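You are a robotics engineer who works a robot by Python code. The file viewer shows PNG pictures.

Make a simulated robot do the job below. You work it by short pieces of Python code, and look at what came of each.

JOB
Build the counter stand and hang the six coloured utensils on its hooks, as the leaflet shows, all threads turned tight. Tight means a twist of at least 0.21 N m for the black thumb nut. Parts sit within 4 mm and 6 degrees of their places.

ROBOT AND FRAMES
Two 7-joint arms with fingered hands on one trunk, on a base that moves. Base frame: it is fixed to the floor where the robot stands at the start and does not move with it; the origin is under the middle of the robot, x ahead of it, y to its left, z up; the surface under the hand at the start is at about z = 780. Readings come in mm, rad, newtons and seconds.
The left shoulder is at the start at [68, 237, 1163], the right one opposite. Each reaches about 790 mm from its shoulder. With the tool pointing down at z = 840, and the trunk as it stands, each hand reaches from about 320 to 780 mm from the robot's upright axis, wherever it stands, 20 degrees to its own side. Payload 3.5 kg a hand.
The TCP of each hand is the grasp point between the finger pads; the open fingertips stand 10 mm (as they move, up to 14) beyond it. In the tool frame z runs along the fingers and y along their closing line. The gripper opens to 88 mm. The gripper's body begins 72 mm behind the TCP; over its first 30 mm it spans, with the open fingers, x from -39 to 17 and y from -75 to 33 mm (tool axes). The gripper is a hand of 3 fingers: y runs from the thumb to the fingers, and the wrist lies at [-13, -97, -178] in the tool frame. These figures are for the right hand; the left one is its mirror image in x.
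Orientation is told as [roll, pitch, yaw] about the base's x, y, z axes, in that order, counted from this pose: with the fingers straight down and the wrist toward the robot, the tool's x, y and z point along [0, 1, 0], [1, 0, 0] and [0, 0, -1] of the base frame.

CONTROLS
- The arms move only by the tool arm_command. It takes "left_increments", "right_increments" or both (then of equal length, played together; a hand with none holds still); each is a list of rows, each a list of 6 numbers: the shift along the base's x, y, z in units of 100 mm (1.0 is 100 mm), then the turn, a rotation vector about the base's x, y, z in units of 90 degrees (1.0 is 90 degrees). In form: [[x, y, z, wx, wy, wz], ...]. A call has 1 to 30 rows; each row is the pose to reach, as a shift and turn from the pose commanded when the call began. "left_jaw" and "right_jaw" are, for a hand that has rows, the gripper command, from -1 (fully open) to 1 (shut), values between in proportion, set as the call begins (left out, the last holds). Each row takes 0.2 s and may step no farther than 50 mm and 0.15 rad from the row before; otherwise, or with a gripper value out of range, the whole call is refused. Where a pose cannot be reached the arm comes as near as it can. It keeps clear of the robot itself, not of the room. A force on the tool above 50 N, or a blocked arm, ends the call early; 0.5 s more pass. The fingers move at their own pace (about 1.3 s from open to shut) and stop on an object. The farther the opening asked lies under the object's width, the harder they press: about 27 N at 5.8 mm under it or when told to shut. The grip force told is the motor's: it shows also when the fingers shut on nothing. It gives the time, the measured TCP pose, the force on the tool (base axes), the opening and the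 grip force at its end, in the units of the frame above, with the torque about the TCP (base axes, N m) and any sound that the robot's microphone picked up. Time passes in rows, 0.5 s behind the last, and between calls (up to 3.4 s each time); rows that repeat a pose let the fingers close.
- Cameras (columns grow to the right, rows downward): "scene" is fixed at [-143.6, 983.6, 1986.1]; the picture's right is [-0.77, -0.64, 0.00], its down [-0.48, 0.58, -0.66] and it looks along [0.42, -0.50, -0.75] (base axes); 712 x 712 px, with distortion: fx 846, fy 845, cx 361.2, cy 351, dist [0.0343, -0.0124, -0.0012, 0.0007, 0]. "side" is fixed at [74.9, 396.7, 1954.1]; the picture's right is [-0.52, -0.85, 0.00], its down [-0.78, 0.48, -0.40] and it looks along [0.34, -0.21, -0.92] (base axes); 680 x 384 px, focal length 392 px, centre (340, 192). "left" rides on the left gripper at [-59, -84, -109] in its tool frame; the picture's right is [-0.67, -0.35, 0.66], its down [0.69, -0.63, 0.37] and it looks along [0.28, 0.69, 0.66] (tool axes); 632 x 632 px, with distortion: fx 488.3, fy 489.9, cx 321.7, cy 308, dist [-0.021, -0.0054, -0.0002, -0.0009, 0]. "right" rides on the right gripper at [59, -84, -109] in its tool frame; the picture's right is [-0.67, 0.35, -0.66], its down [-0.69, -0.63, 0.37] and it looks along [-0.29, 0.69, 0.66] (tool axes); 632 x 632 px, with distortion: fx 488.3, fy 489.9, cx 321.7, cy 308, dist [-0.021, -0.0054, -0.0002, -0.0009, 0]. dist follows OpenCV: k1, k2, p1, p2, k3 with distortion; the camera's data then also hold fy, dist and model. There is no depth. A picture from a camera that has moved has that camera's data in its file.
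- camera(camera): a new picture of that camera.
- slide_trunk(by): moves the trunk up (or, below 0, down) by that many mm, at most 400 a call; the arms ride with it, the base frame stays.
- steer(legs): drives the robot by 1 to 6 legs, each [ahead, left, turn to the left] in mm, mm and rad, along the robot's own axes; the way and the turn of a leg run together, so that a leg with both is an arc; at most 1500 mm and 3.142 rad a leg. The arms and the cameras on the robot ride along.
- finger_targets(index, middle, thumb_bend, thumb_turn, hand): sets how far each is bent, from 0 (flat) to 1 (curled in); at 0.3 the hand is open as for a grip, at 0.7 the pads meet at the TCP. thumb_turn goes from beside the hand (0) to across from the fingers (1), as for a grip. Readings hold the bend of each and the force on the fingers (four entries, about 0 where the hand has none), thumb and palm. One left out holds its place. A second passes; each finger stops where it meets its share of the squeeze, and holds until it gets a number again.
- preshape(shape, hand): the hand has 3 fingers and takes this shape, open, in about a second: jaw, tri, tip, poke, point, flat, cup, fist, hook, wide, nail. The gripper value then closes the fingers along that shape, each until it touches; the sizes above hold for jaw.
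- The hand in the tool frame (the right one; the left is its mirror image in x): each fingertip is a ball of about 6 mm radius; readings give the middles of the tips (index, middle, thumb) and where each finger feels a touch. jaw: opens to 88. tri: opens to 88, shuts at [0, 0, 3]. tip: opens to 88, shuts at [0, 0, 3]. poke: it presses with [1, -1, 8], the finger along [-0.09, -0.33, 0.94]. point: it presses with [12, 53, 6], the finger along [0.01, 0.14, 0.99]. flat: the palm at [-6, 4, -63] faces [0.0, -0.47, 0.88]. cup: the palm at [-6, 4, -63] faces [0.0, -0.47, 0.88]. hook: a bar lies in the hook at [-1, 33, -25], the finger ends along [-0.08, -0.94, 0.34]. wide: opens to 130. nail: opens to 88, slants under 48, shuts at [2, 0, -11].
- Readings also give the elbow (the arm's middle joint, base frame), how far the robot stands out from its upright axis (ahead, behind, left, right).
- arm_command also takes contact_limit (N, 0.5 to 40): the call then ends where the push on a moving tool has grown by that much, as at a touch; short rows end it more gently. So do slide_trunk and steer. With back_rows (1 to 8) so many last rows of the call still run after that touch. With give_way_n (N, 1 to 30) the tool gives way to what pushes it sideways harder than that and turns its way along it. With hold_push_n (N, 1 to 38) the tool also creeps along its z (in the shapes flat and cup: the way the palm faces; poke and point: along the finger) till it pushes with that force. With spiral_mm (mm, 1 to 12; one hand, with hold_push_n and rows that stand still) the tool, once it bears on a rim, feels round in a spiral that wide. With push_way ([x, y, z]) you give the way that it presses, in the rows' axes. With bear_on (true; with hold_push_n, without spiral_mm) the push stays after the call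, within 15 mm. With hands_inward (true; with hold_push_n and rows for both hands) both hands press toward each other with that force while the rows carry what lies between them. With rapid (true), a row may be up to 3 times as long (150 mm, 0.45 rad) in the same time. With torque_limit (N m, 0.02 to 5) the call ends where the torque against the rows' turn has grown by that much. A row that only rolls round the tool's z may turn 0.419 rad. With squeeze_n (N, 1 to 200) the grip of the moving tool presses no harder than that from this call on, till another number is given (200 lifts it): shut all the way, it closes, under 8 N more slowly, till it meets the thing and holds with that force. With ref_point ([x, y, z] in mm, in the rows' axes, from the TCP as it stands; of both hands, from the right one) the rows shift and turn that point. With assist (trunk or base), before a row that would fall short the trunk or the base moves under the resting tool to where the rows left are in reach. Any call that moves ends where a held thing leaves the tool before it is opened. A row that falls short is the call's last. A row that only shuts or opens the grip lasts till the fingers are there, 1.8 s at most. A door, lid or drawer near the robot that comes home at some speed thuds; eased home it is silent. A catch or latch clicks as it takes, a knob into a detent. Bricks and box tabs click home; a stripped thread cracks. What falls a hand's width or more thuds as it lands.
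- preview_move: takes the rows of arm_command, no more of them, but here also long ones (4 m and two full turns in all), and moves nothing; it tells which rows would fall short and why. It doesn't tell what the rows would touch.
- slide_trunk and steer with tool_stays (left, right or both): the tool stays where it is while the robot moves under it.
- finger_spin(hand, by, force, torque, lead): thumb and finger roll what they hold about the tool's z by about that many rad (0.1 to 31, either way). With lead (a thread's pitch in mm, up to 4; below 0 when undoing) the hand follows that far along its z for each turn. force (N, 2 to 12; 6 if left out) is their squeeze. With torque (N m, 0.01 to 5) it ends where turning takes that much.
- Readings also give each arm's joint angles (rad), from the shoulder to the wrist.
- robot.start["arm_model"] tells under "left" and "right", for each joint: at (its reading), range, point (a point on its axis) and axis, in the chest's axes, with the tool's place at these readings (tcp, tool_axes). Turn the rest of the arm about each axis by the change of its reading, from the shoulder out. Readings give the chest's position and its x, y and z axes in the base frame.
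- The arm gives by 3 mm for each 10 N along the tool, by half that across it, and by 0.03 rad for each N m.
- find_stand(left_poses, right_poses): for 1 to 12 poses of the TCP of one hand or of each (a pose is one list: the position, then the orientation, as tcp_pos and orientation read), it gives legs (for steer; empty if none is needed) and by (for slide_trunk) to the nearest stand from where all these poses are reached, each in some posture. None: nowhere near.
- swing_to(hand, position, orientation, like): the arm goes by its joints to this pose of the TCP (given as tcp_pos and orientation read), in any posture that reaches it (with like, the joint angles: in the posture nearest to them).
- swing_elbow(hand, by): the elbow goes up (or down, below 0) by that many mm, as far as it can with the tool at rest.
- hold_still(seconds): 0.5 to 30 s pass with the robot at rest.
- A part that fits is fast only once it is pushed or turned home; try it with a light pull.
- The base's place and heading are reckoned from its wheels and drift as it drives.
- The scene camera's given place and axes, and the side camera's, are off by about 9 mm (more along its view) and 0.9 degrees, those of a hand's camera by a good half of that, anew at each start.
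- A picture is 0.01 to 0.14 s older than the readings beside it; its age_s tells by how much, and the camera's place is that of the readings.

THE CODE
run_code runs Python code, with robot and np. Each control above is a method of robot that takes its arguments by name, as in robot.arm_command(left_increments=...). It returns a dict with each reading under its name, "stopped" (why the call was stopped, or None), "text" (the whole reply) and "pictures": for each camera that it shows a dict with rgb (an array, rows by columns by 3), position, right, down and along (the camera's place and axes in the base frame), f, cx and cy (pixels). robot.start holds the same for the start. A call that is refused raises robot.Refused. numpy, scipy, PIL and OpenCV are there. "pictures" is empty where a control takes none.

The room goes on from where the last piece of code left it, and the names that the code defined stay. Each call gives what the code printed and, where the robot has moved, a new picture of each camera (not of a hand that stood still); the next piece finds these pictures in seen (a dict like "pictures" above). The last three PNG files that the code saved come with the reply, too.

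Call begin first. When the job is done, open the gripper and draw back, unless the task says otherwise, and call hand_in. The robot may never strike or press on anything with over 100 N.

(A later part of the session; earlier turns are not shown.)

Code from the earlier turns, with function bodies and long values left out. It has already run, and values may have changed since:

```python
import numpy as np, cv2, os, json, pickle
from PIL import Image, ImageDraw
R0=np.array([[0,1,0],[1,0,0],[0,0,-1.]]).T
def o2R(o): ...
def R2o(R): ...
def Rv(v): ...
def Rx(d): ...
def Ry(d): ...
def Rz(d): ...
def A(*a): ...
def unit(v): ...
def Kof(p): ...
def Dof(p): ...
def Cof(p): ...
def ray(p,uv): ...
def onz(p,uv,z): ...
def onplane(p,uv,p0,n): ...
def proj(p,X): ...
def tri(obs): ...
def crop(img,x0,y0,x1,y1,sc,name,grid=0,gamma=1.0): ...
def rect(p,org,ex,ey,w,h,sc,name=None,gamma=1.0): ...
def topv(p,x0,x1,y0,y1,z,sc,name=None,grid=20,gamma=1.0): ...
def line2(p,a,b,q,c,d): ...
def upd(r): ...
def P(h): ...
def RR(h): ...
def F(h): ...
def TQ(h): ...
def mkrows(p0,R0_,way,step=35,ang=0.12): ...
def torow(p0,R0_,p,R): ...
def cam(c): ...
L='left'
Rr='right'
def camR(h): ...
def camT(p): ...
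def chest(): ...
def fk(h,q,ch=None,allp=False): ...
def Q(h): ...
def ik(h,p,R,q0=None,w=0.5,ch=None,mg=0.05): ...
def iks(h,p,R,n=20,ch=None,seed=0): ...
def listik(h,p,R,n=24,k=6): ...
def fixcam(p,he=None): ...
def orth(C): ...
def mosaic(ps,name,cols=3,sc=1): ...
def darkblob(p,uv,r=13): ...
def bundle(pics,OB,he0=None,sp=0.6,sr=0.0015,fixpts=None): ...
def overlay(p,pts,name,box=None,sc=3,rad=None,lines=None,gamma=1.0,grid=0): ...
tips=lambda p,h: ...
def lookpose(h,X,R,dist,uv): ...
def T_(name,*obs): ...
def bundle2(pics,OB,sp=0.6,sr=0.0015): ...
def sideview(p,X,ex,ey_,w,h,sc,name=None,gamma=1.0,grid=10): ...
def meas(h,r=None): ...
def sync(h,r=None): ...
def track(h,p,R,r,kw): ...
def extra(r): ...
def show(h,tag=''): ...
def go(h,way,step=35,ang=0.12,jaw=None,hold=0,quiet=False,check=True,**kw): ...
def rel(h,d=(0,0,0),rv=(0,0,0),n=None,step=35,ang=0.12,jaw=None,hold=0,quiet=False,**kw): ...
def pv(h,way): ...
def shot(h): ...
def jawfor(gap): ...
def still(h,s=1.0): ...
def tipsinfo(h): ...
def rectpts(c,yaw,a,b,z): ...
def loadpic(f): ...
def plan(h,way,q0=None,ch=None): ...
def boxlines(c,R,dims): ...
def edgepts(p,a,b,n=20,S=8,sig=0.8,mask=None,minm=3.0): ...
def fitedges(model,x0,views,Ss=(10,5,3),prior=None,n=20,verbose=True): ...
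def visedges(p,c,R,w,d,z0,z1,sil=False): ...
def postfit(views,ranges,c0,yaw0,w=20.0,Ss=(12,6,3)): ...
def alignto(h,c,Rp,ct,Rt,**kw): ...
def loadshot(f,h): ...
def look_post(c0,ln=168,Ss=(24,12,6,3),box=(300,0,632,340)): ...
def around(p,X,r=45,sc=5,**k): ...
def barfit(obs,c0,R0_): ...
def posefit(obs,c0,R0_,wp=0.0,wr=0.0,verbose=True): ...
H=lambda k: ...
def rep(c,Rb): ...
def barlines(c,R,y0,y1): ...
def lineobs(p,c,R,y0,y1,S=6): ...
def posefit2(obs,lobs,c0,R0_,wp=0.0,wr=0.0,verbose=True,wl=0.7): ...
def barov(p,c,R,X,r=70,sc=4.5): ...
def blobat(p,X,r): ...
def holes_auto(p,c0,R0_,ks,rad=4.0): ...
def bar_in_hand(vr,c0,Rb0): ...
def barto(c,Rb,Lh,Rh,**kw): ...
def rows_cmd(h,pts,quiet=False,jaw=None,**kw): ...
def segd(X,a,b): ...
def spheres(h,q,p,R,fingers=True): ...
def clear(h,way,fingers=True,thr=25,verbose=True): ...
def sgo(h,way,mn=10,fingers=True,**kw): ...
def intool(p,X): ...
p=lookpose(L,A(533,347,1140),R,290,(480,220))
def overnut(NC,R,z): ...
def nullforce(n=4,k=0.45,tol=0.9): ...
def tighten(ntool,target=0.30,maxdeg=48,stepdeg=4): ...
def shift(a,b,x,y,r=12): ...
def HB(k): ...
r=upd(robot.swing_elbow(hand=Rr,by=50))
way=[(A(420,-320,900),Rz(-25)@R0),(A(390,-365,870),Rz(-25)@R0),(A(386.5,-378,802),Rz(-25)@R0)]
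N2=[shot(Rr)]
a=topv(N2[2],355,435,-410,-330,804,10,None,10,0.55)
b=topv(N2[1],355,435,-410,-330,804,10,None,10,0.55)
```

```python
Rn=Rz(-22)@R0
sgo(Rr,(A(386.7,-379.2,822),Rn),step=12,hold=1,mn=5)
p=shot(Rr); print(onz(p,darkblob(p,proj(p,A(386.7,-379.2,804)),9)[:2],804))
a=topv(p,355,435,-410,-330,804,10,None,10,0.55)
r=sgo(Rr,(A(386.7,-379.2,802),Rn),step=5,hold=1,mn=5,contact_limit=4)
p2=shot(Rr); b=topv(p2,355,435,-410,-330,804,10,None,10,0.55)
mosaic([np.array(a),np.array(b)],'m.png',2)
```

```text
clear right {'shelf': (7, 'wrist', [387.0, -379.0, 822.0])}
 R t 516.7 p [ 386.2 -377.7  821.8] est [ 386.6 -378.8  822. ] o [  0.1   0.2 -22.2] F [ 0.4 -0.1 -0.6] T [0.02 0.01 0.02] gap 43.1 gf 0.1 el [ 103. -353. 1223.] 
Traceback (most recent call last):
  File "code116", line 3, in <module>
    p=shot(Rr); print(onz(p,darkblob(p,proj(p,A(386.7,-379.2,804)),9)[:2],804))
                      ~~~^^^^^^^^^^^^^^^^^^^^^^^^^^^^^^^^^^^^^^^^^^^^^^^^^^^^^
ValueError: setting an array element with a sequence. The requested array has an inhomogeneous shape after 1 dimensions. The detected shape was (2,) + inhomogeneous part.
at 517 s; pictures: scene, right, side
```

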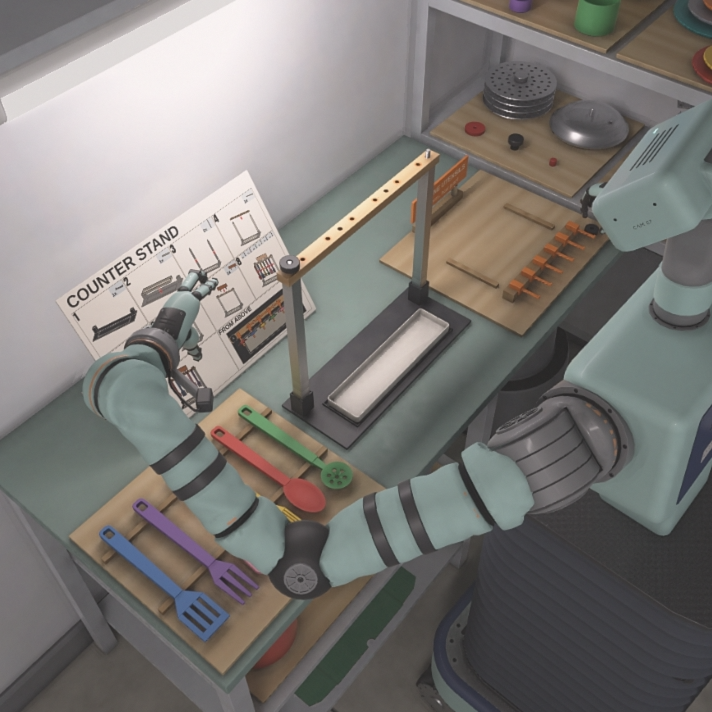

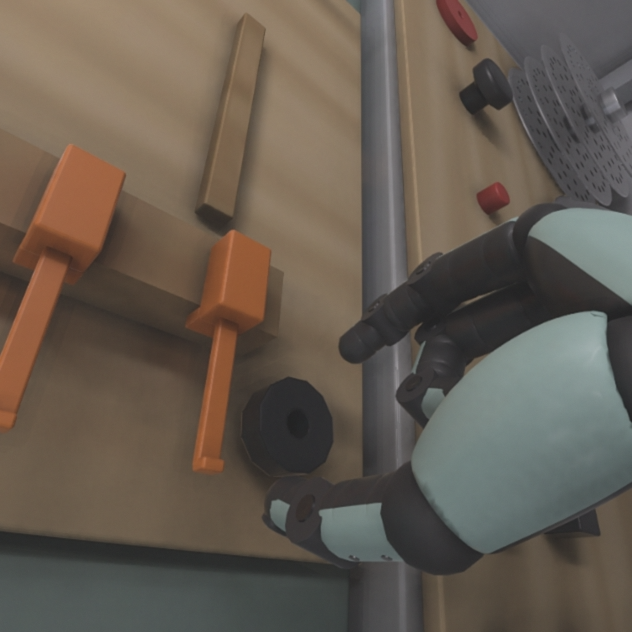

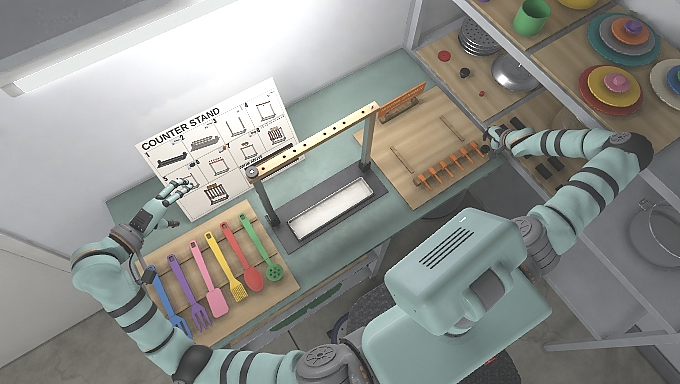

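```python
a=topv(p,355,435,-410,-330,804,10,None,10,0.55)
r=sgo(Rr,(A(386.7,-379.2,802),Rn),step=5,hold=1,mn=5,contact_limit=4)
p2=shot(Rr); b=topv(p2,355,435,-410,-330,804,10,None,10,0.55)
mosaic([np.array(a),np.array(b)],'m.png',2)
```

```text
clear right {'shelf': (7, 'wrist', [387.0, -379.0, 802.0])}
 R t 518.0 p [ 385.5 -379.3  801.8] est [ 386.4 -379.2  802. ] o [  0.1   0.2 -22.2] F [-0.2  1.1  0.2] T [-0.04  0.01 -0.01] gap 43.1 gf 0.0 el [ 116. -353. 1209.]
at 518 s; pictures: scene, right, side, m.png
```

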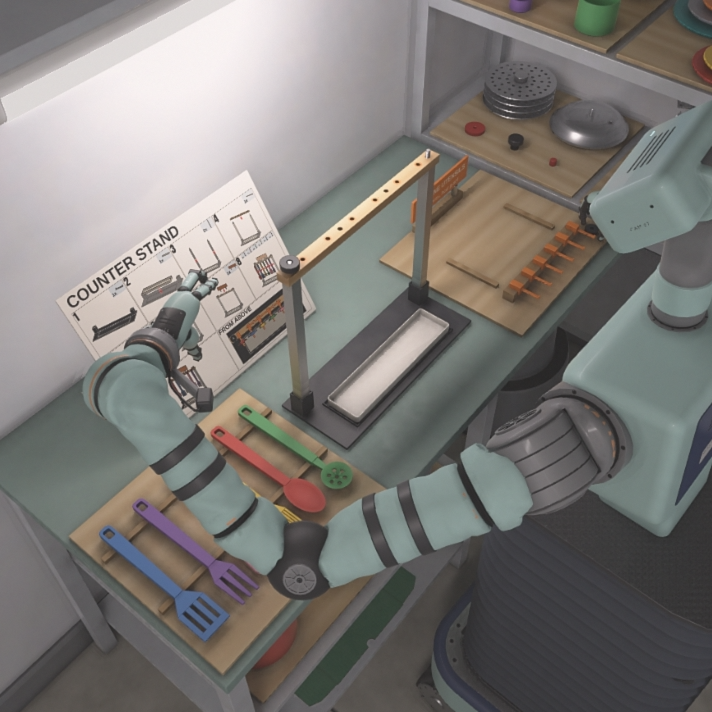

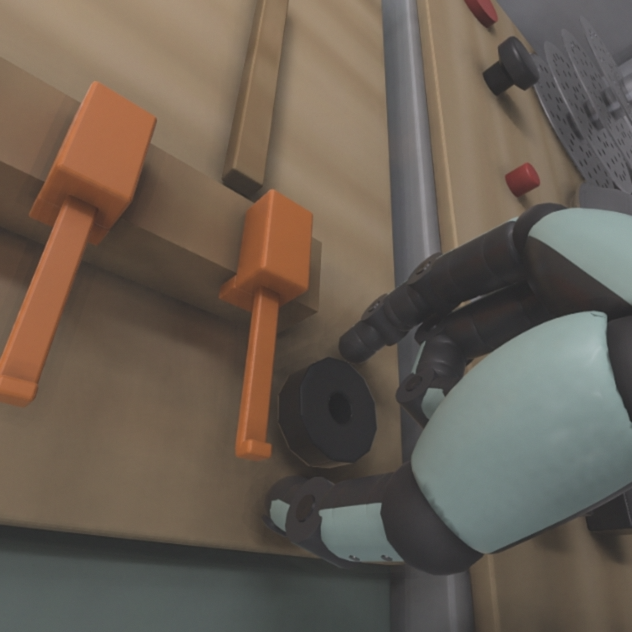

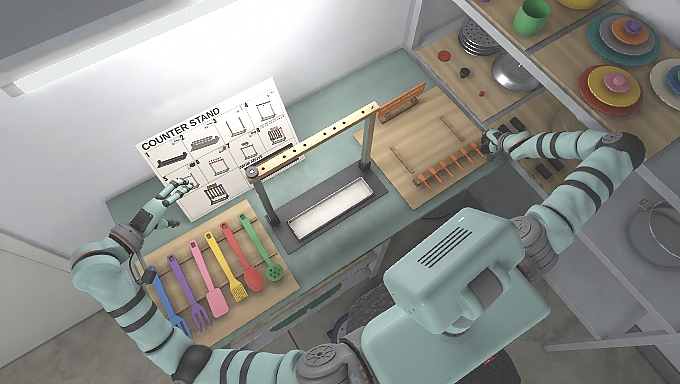

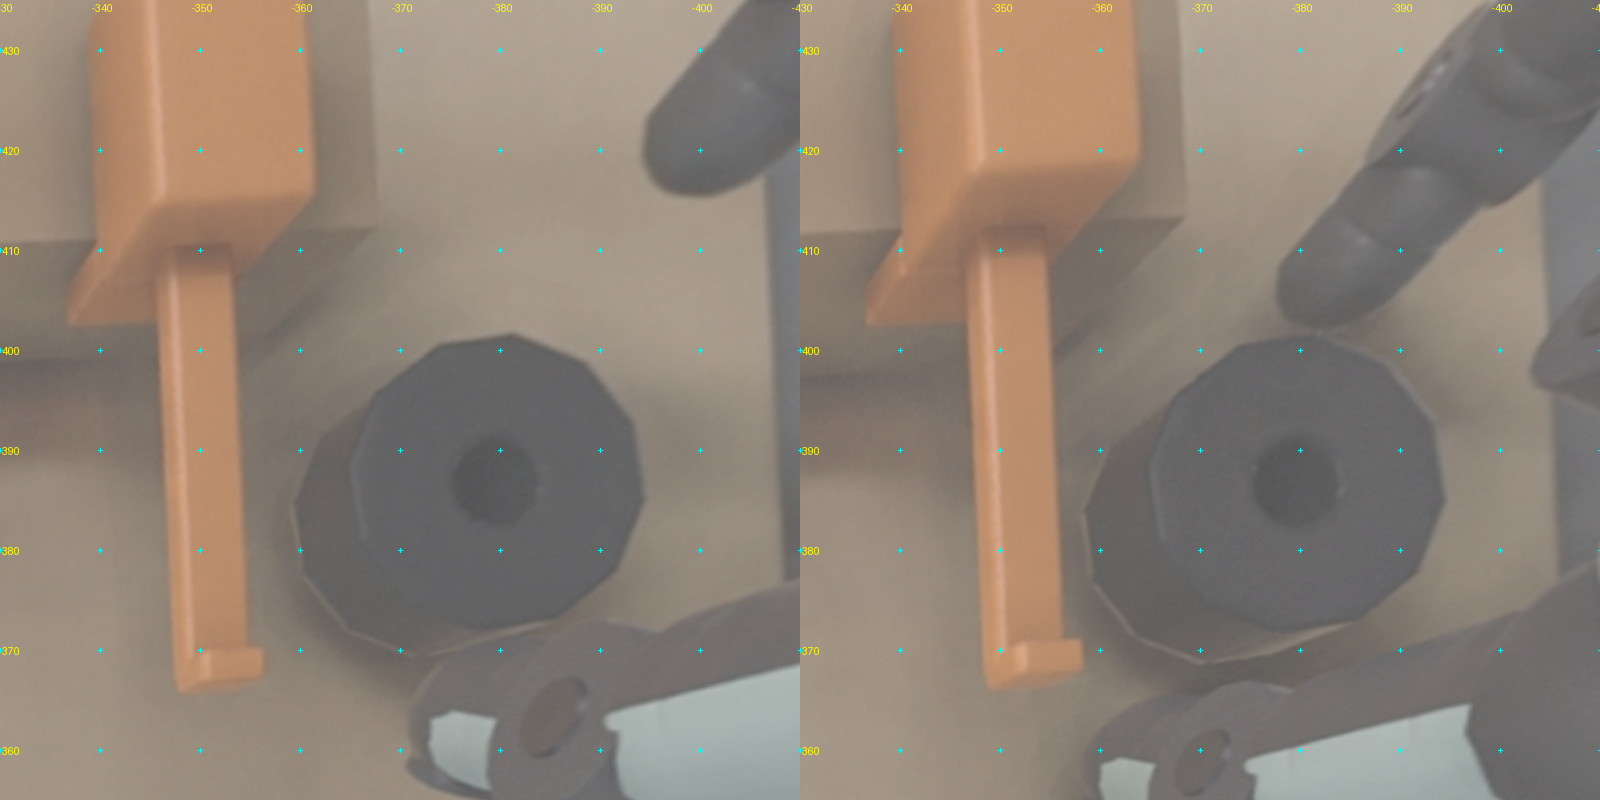

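```python
rel(Rr,(0,0,0),n=1,hold=5,jaw=1,squeeze_n=8); tipsinfo(Rr)
pg=shot(Rr)
rel(Rr,(0,0,40),n=5); tipsinfo(Rr)
pl=shot(Rr)
mosaic([np.array(crop(q,260,320,420,490,5,None,20,0.6)) for q in(pg,pl)],'m.png',2)
```

```text
R t 520.0 p [ 385.5 -379.3  801.9] est [ 386.2 -379.2  801.9] o [  0.1   0.2 -22.2] F [-0.6  0.6 -0.7] T [ 0.02 -0.01  0.01] gap 26.4 gf 8.1 el [ 116. -353. 1209.] 
   tips [[0.5, 17.2, 2.9], [-7.1, -2.1, -47.7], [-0.2, -20.0, 2.0]] ff [7.0, 0.0, 0.0, 0.0, 7.0, 0.0] bend [0.6, 0.99, 0.57, 1.0]
 R t 521.4 p [ 385.8 -378.7  842.2] est [ 386.1 -379.1  842. ] o [  0.    0.1 -22.2] F [ 0.2  0.8 -1.1] T [0.01 0.02 0.04] gap 26.4 gf 7.7 el [  98. -348. 1235.] 
   tips [[0.5, 17.2, 2.9], [-7.5, -2.3, -49.1], [-0.2, -20.0, 2.0]] ff [6.9, 0.1, 0.1, 0.0, 6.8, 0.0] bend [0.6, 1.0, 0.57, 1.0]
at 521 s; pictures: scene, right, side, m.png
```

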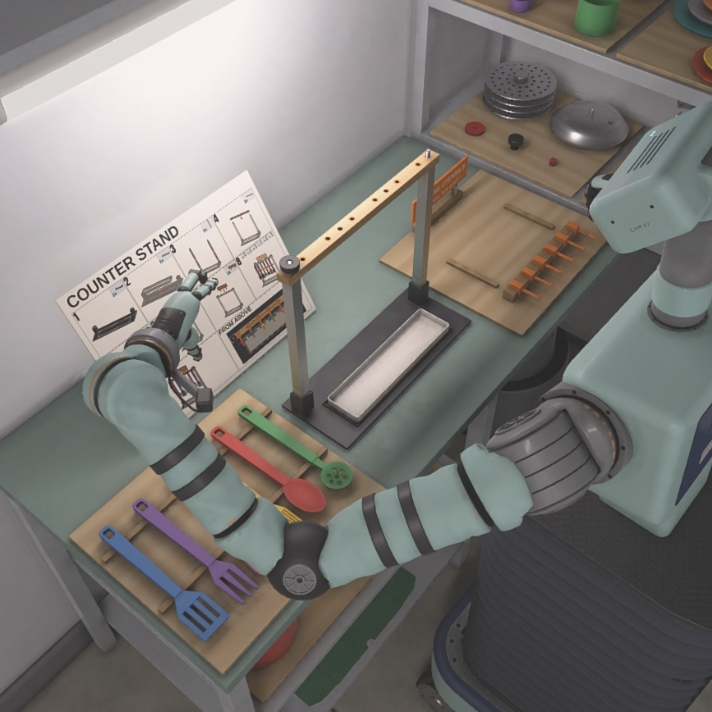

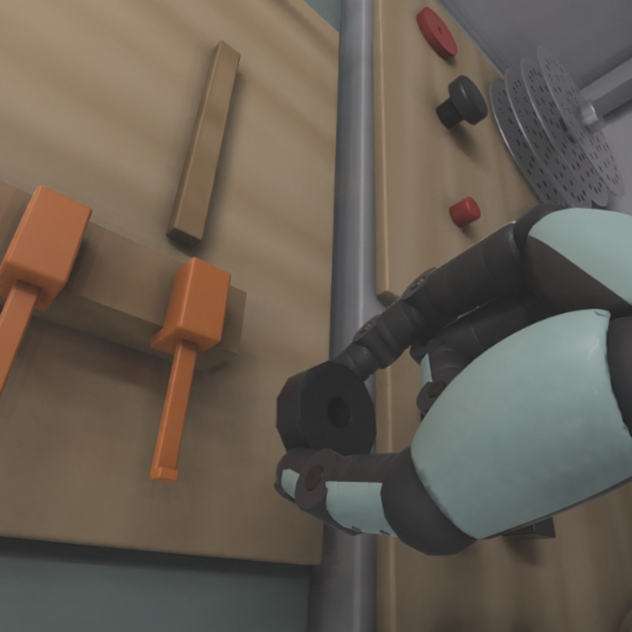

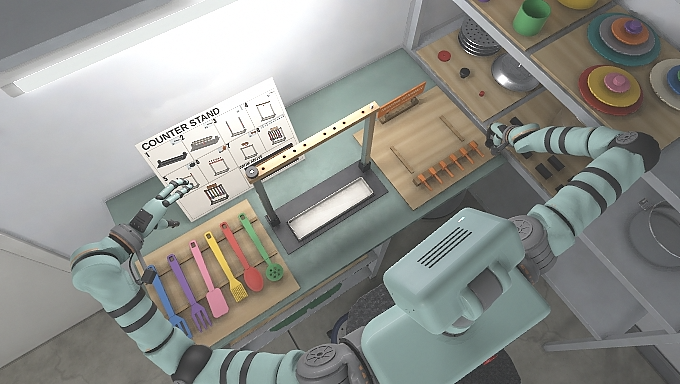

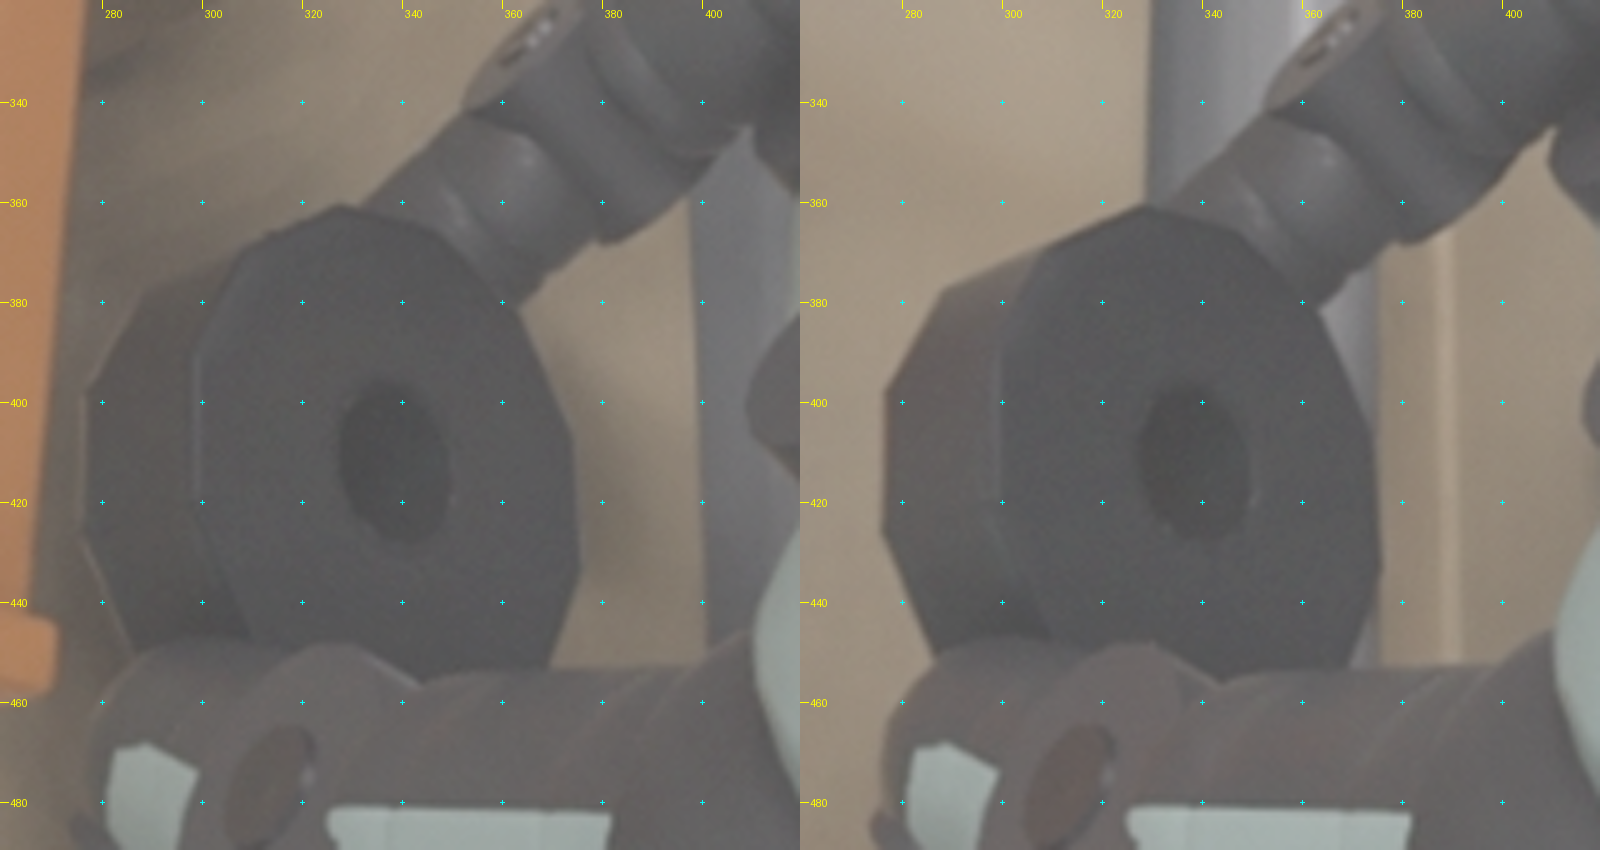

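```python
NT=intool(pg,onz(pg,(338.7,412),804)); print('nut top in tool',NT)
SR=A(544.5,5.7,1138)
Rn=Rz(10)@R0
sgo(Rr,[(A(400,-320,890),Rz(-22)@R0),(A(470,-170,1060),Rz(-15)@R0),(A(510,-90,1185),Rz(0)@R0),(A(544.5,5.7,1185),Rn)],hold=1,mn=5,step=30)
for yaw,pit,d in [(-30,-45,260),(-40,-40,260),(-20,-45,260),(-50,-35,280)]:
    Rl=Rz(yaw)@Ry(pit)@R0; pl_=lookpose(L,SR,Rl,d,(480,250)); print(yaw,pl_)
    pl_=pl_[0] if isinstance(pl_,tuple) else pl_
    plan(L,[(A(470,480,1200),Rl),(pl_,Rl)]); print(clear(L,[(A(470,480,1200),Rl),(pl_,Rl)],thr=60))
```

```text
nut top in tool [-0.539 -0.834 -1.917]
   clear right {'postR': (24, 'tip', [544.0, 6.0, 1185.0]), 'shelf': (22, 'wrist', [390.0, -364.0, 854.0])}
 R t 526.9 p [ 546.7    5.6 1183.9] est [ 545.     5.7 1184.7] o [ 0.1 -0.1 10.2] F [-0.1 -1.1  0.1] T [-0.03 -0.01 -0.03] gap 27.1 gf 7.7 el [ 278. -242. 1291.] 
-30 [ 467.695  123.395 1149.975]
[ 470.  480. 1200.] [ 0.46  0.92  0.47  2.21  1.68 -1.35  0.46] err 0.0 el [ 166.  660. 1018.] wr [ 308.  588. 1257.]
[ 468.  123. 1150.] [ 0.99  0.23 -0.6   2.23  0.57 -1.72  1.18] err 0.0 el [306. 427. 997.] wr [ 306.  231. 1207.]
   clear left {'postL': (58, 'tip', [469.0, 361.0, 1183.0]), 'bar': (54, 'tip', [468.0, 123.0, 1150.0])}
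54
-40 [ 490.464  133.966 1160.856]
[ 470.  480. 1200.] [ 0.51  1.02  0.43  2.06  1.96 -1.39  0.29] err 0.0 el [ 170.  674. 1046.] wr [ 334.  611. 1274.]
[ 490.  134. 1161.] [ 1.07  0.37 -0.49  2.12  0.89 -1.55  1.02] err 0.0 el [ 324.  465. 1031.] wr [ 354.  265. 1235.]
   clear left {'postL': (57, 'tip', [477.0, 356.0, 1186.0]), 'bar': (54, 'tip', [490.0, 134.0, 1161.0])}
54
-20 [ 448.424  108.27  1149.975]
[ 470.  480. 1200.] [ 0.47  0.91  0.44  2.32  1.45 -1.43  0.7 ] err 0.0 el [ 169.  658. 1017.] wr [ 292.  558. 1257.]
[ 448.  108. 1150.] [ 0.74 -0.32 -0.54  2.19  0.09 -1.77  0.78] err 0.0 el [209. 290. 946.] wr [ 270.  187. 1207.]
   clear left {'postL': (59, 'tip', [462.0, 341.0, 1181.0])}
59
-50 [ 503.206  154.469 1177.385]
[ 470.  480. 1200.] [ 0.59  1.09  0.34  1.9   2.21 -1.49  0.15] err 0.0 el [ 182.  680. 1073.] wr [ 363.  627. 1290.]
[ 503.  154. 1177.] [ 1.16  0.53 -0.43  2.    1.25 -1.41  0.8 ] err 0.0 el [ 334.  502. 1071.] wr [ 396.  301. 1268.]
   clear left {'postL': (49, 'tip', [487.0, 317.0, 1189.0]), 'bar': (45, 'tip', [503.0, 154.0, 1177.0])}
45
at 527 s; pictures: scene, right, side
```

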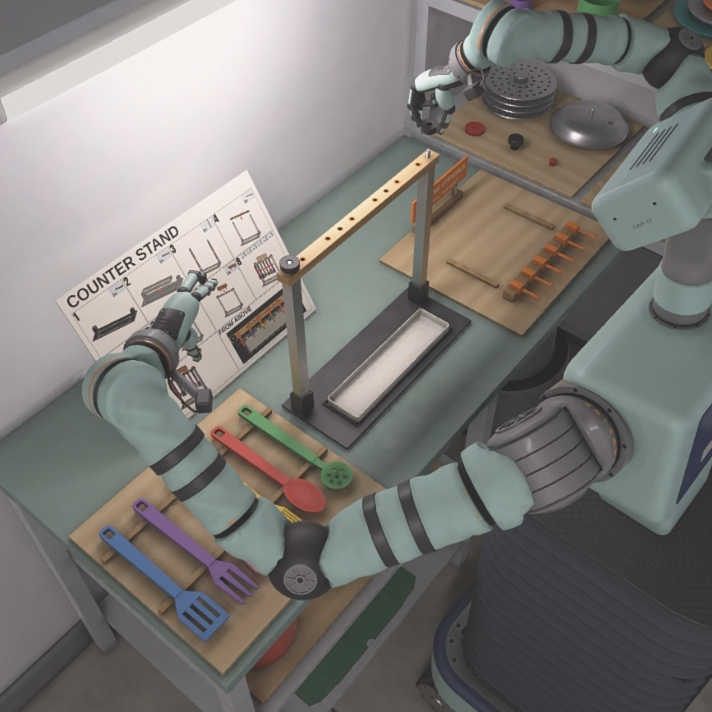

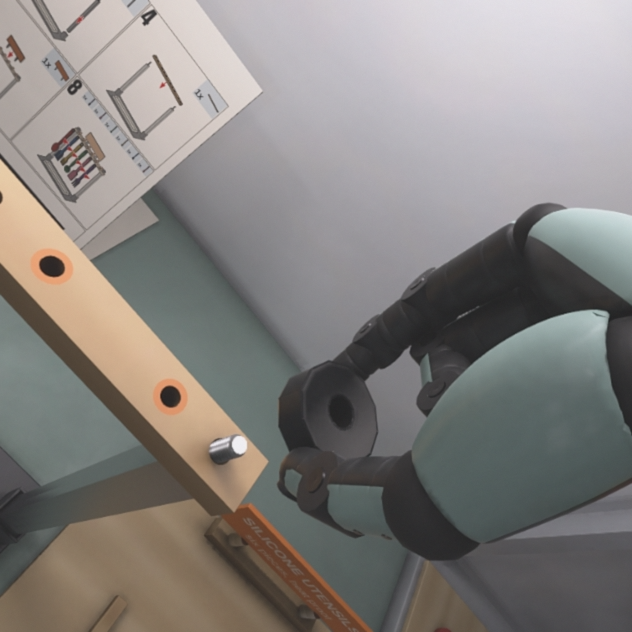

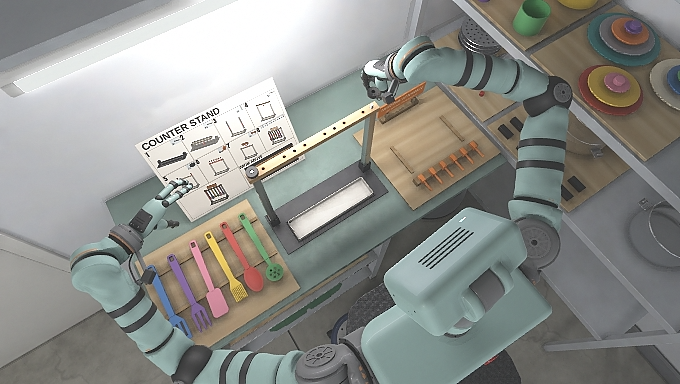

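```python
Rl=Rz(-45)@Ry(-40)@R0; pl_=lookpose(L,SR,Rl,285,(480,250)); print(pl_)
sgo(L,[(A(470,480,1200),Rl),(pl_,Rl)],jaw=0.5,hold=1)
sgo(Rr,(A(544.5,5.7,1160),Rn),hold=1,mn=-5,step=10)
vr=shot(Rr); vl=shot(L)
mosaic([np.array(crop(vr,230,330,410,510,4.5,None,20,0.7)),np.array(around(vl,SR+A(0,0,10),45,9,grid=10,gamma=0.7))],'m.png',2)
```

```text
[ 484.973  155.894 1166.023]
 L t 530.6 p [ 484.   154.4 1165.7] est [ 484.7  155.5 1165.9] o [  0.1 -39.6 -45.1] F [0.2 0.2 0.2] T [ 0.   -0.02  0.01] gap 21.0 gf 0.1 el [ 325.  515. 1055.] 
   clear right {'postR': (3, 'tip', [544.0, 6.0, 1160.0]), 'bar': (23, 'tip', [544.0, 6.0, 1160.0])}
 R t 532.4 p [ 545.4    4.3 1161.6] est [ 544.7    5.4 1160.4] o [ 0.1 -0.1 10.2] F [-0.6  0.  -0.3] T [-0.01  0.    0.02] gap 27.1 gf 8.4 el [ 276. -244. 1281.] 
Traceback (most recent call last):
  File "code120", line 5, in <module>
    mosaic([np.array(crop(vr,230,330,410,510,4.5,None,20,0.7)),np.array(around(vl,SR+A(0,0,10),45,9,grid=10,gamma=0.7))],'m.png',2)
                                                                        ~~~~~~^^^^^^^^^^^^^^^^^^^^^^^^^^^^^^^^^^^^^^^^
  File "code56", line 9, in around
    u,v=proj(p,X); u=np.clip(u,r,632-r); v=np.clip(v,r,632-r); return crop(p,u-r,v-r,int(u-r)+2*r,int(v-r)+2*r,sc,None,grid=10,**k)
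                                                                      ~~~~^^^^^^^^^^^^^^^^^^^^^^^^^^^^^^^^^^^^^^^^^^^^^^^^^^^^^^^^^
TypeError: crop() got multiple values for keyword argument 'grid'
at 532 s; pictures: scene, right, left, side
```

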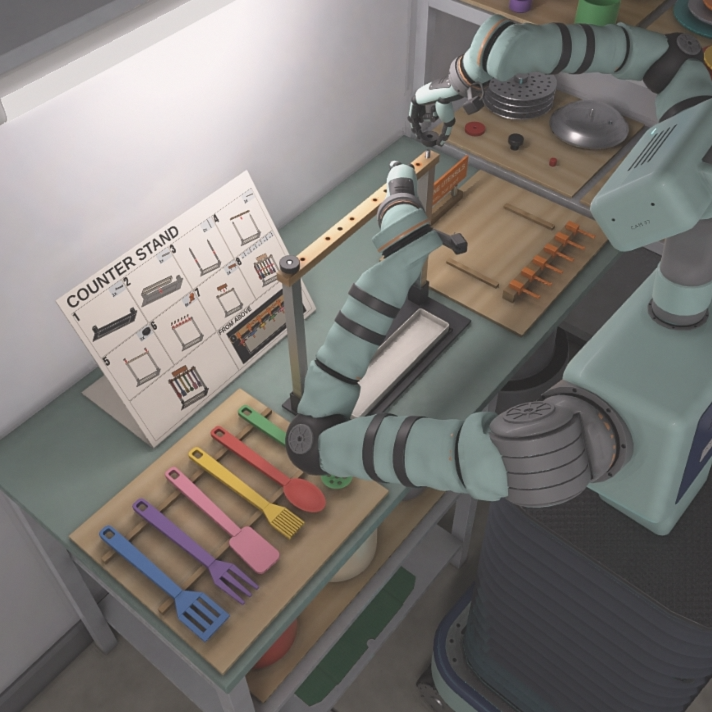

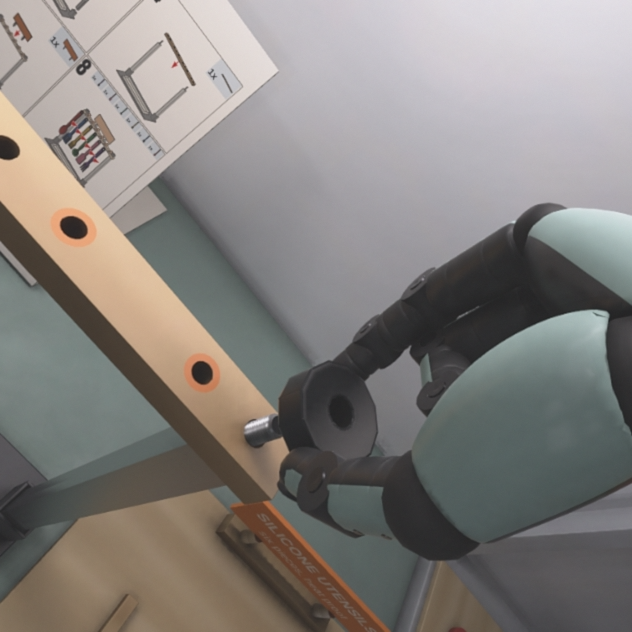

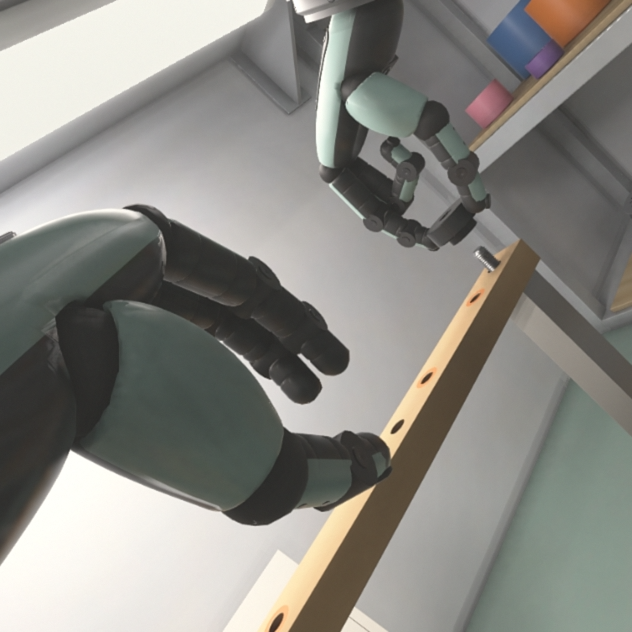

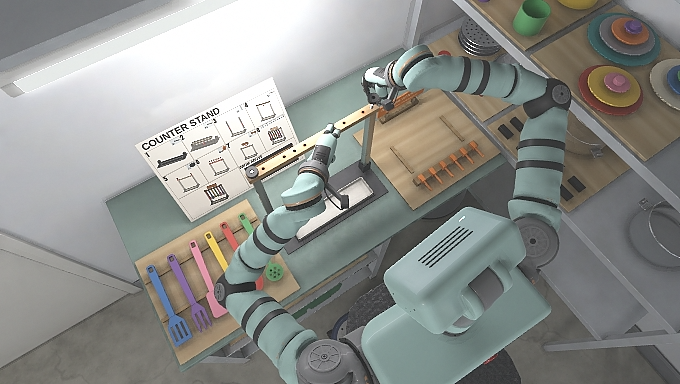

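```python
def nutviews(X):
    n=unit(np.r_[(vl['position']-X)[:2],0]); ex=np.cross(A(0,0,1),n)
    a=crop(vr,230,330,410,510,4.5,None,20,0.7)
    b=sideview(vl,X,ex,A(0,0,-1),80,80,10,None,0.7,10)
    mosaic([np.array(a),np.array(b)],'m.png',2); return ex
ex=nutviews(SR); print(ex)
print('hole-145',onz(vr,darkblob(vr,(202,372),14)[0],1123.6), onz(vr,darkblob(vr,(74,227),16)[0],1123.6))
```

```text
Traceback (most recent call last):
  File "code121", line 6, in <module>
    ex=nutviews(SR); print(ex)
  File "code121", line 5, in nutviews
    mosaic([np.array(a),np.array(b)],'m.png',2); return ex
    ~~~~~~^^^^^^^^^^^^^^^^^^^^^^^^^^^^^^^^^^^^^
  File "code14", line 9, in mosaic
    o=np.vstack([np.hstack(ims[i:i+cols]) for i in range(0,len(ims),cols)])
                 ~~~~~~~~~^^^^^^^^^^^^^^^
ValueError: all the input array dimensions except for the concatenation axis must match exactly, but along dimension 0, the array at index 0 has size 810 and the array at index 1 has size 800
at 532 s; pictures: none, as the robot has not moved
```

```python
def mosaic(ps,name,cols=3,sc=1):
    ims=[np.array(p['rgb'] if isinstance(p,dict) else p)[...,:3] for p in ps]
    if sc!=1: ims=[cv2.resize(i,None,fx=sc,fy=sc,interpolation=cv2.INTER_CUBIC) for i in ims]
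    h=max(i.shape[0] for i in ims); w=max(i.shape[1] for i in ims); cols=min(cols,len(ims)); rows=-(-len(ims)//cols)
    o=np.zeros((rows*h,cols*w,3),np.uint8)
    for k,i in enumerate(ims): o[(k//cols)*h:(k//cols)*h+i.shape[0],(k%cols)*w:(k%cols)*w+i.shape[1]]=i
    Image.fromarray(o).save(name)
ex=nutviews(SR); print(ex)
print('hole-145',onz(vr,darkblob(vr,(202,372),14)[0],1123.6), onz(vr,darkblob(vr,(74,227),16)[0],1123.6))
```

```text
[-0.722 -0.692  0.   ]
hole-145 [ 544.117   32.928 1123.6  ] [ 541.736   91.193 1123.6  ]
at 532 s; pictures: m.png
```

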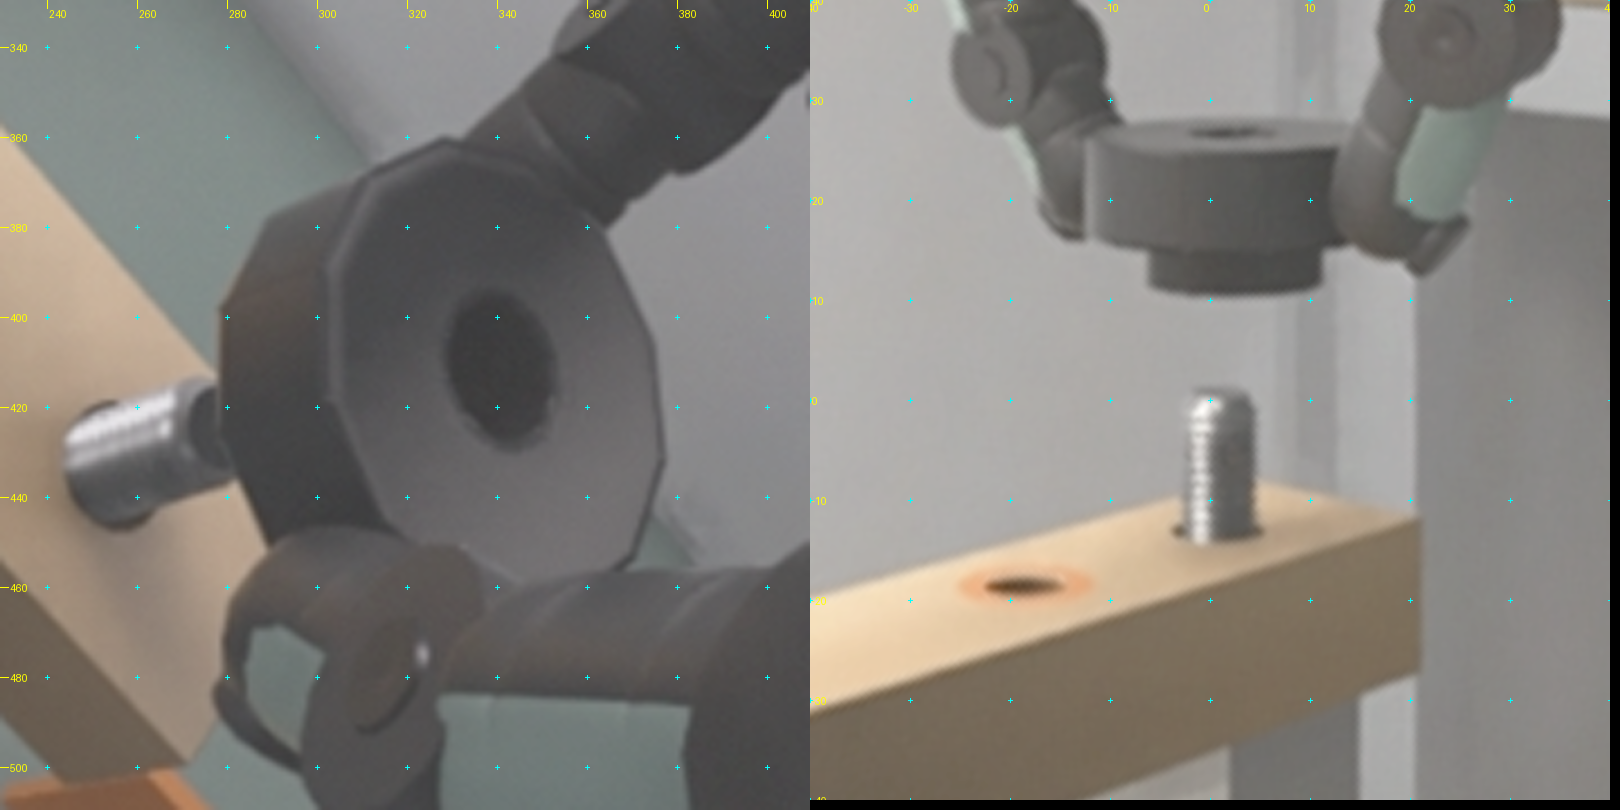

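```python
zt=vr['tcp'][2]+2.3
nt=onz(vr,(340.7,412),zt); sb=onz(vr,(254.5,433),zt-26-14.4); st=onz(vr,(278.5,423.5),zt-26)
print(nt,sb,st,intool(vr,nt)); d=(sb+st)/2-nt; print(d[:2], d[:2]@ex[:2])
```

```text
[ 544.795    3.853 1163.149] [ 545.423    5.917 1122.749] [ 544.927    6.63  1137.149] [-0.899 -0.655 -2.302]
[0.38  2.421] -1.9497423408294785
at 532 s; pictures: none, as the robot has not moved
```

```python
rel(Rr,(0.2,2.1,-7),n=3,hold=1)
vr=shot(Rr); vl=shot(L); nutviews(SR)
```

```text
R t 533.3 p [ 545.9    8.7 1152.8] est [ 545.2    7.8 1153.2] o [ 0.1 -0.1 10.2] F [1.  0.5 0.5] T [0.02 0.   0.  ] gap 27.1 gf 8.0 el [ 278. -248. 1276.]
at 533 s; pictures: scene, right, side, m.png
```

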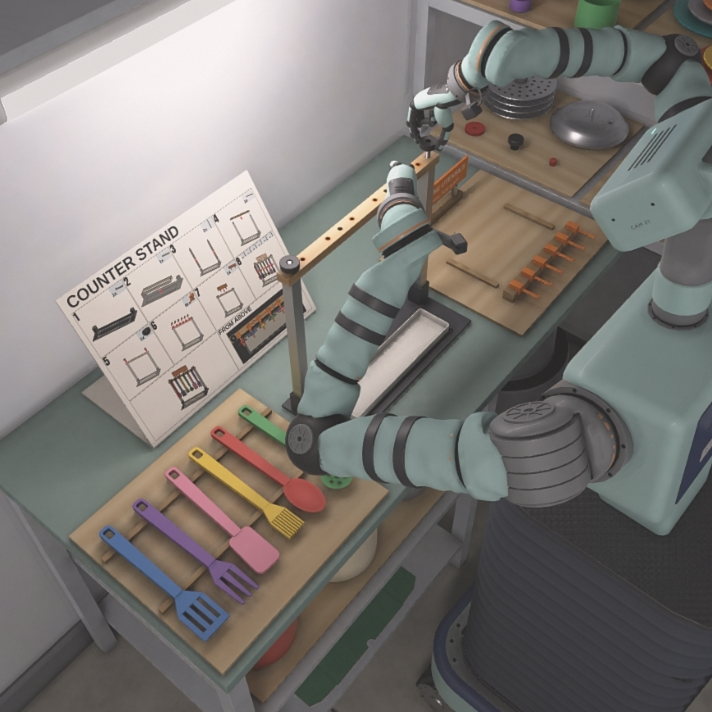

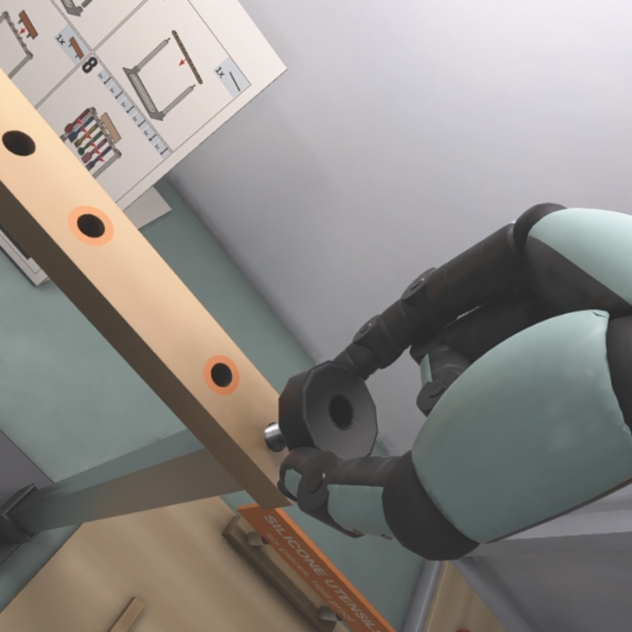

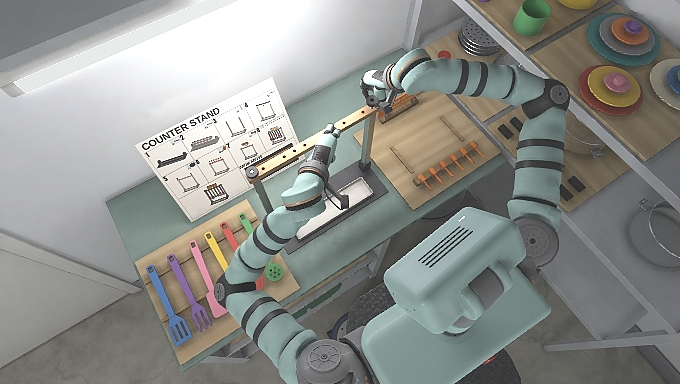

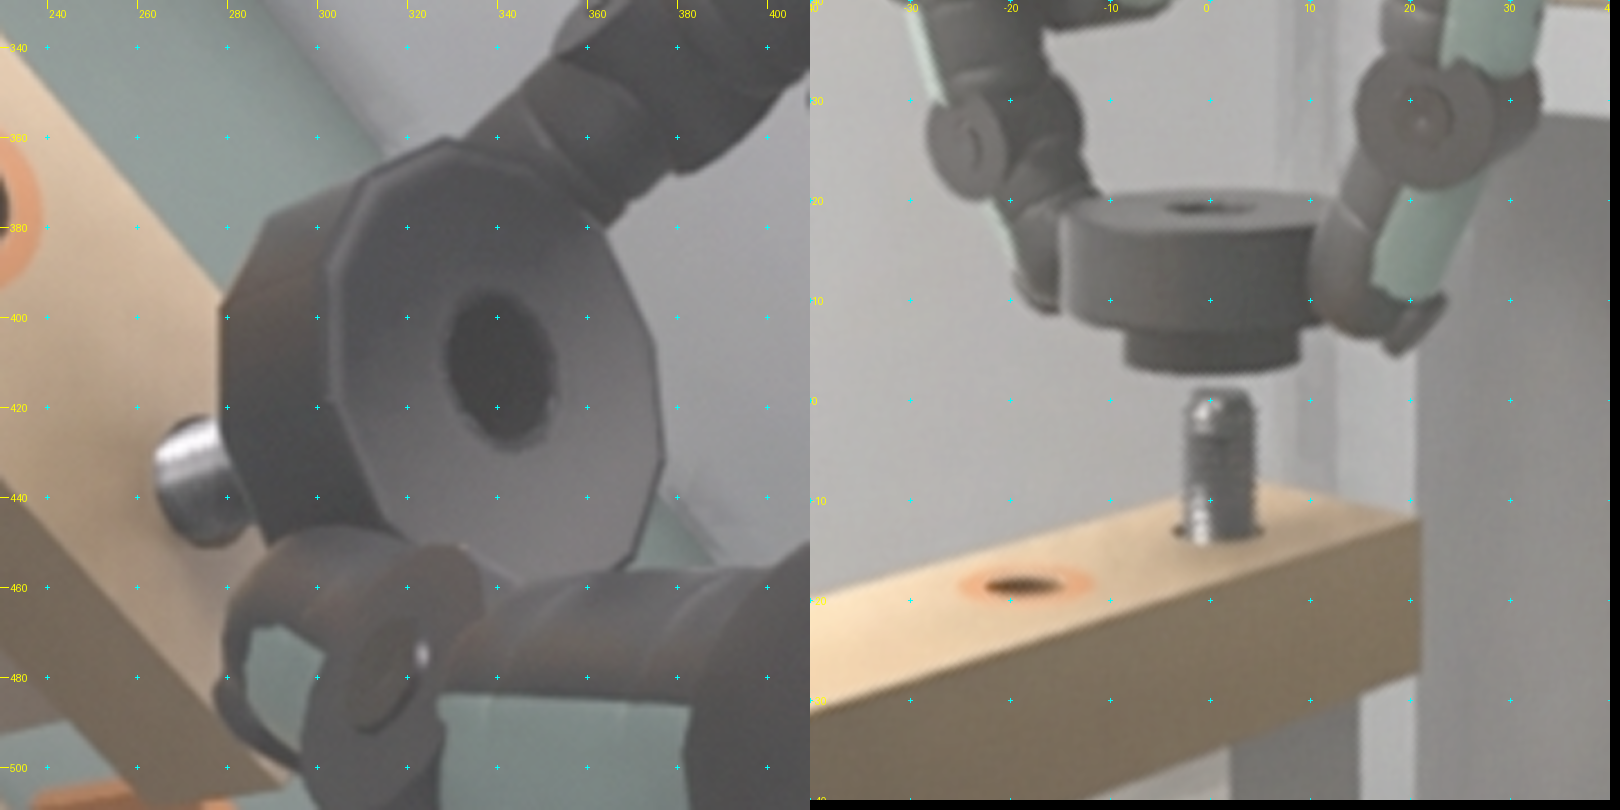

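```python
zt=vr['tcp'][2]+2.3
nt=onz(vr,(340.7,412),zt); sb=onz(vr,(274.5,436.5),zt-18.3-14.4); d=sb-nt; print(d[:2],d[:2]@ex[:2])
rel(Rr,(-0.5,-0.5,-4),n=2,hold=1,contact_limit=3)
rel(Rr,(0,0,-9),n=9,contact_limit=3)
still(Rr,0.6)
vr=shot(Rr); vl=shot(L); nutviews(SR)
```

```text
[ 0.576 -1.39 ] 0.546268462653065
 R t 534.1 p [ 543.9    7.  1150.4] est [ 544.5    7.2 1149.5] o [ 0.1 -0.1 10.2] F [ 0.4  0.4 -0.6] T [ 0.   -0.01  0.02] gap 27.1 gf 8.1 el [ 280. -246. 1276.] 
 R t 536.2 p [ 543.7    6.3 1140.4] est [ 544.3    7.  1140.5] o [ 0.2 -0.1 10.2] F [-0.1 -0.2  0.8] T [0.04 0.01 0.01] gap 27.1 gf 8.1 el [ 278. -249. 1270.] 
still R t 536.8 p [ 543.8    6.4 1140.4] est [ 544.3    7.  1140.5] o [ 0.1 -0.1 10.2] F [-0.3 -0.5  1.1] T [ 0.01 -0.01 -0.01] gap 27.1 gf 8.6 el [ 278. -249. 1270.]
at 537 s; pictures: scene, right, side, m.png
```

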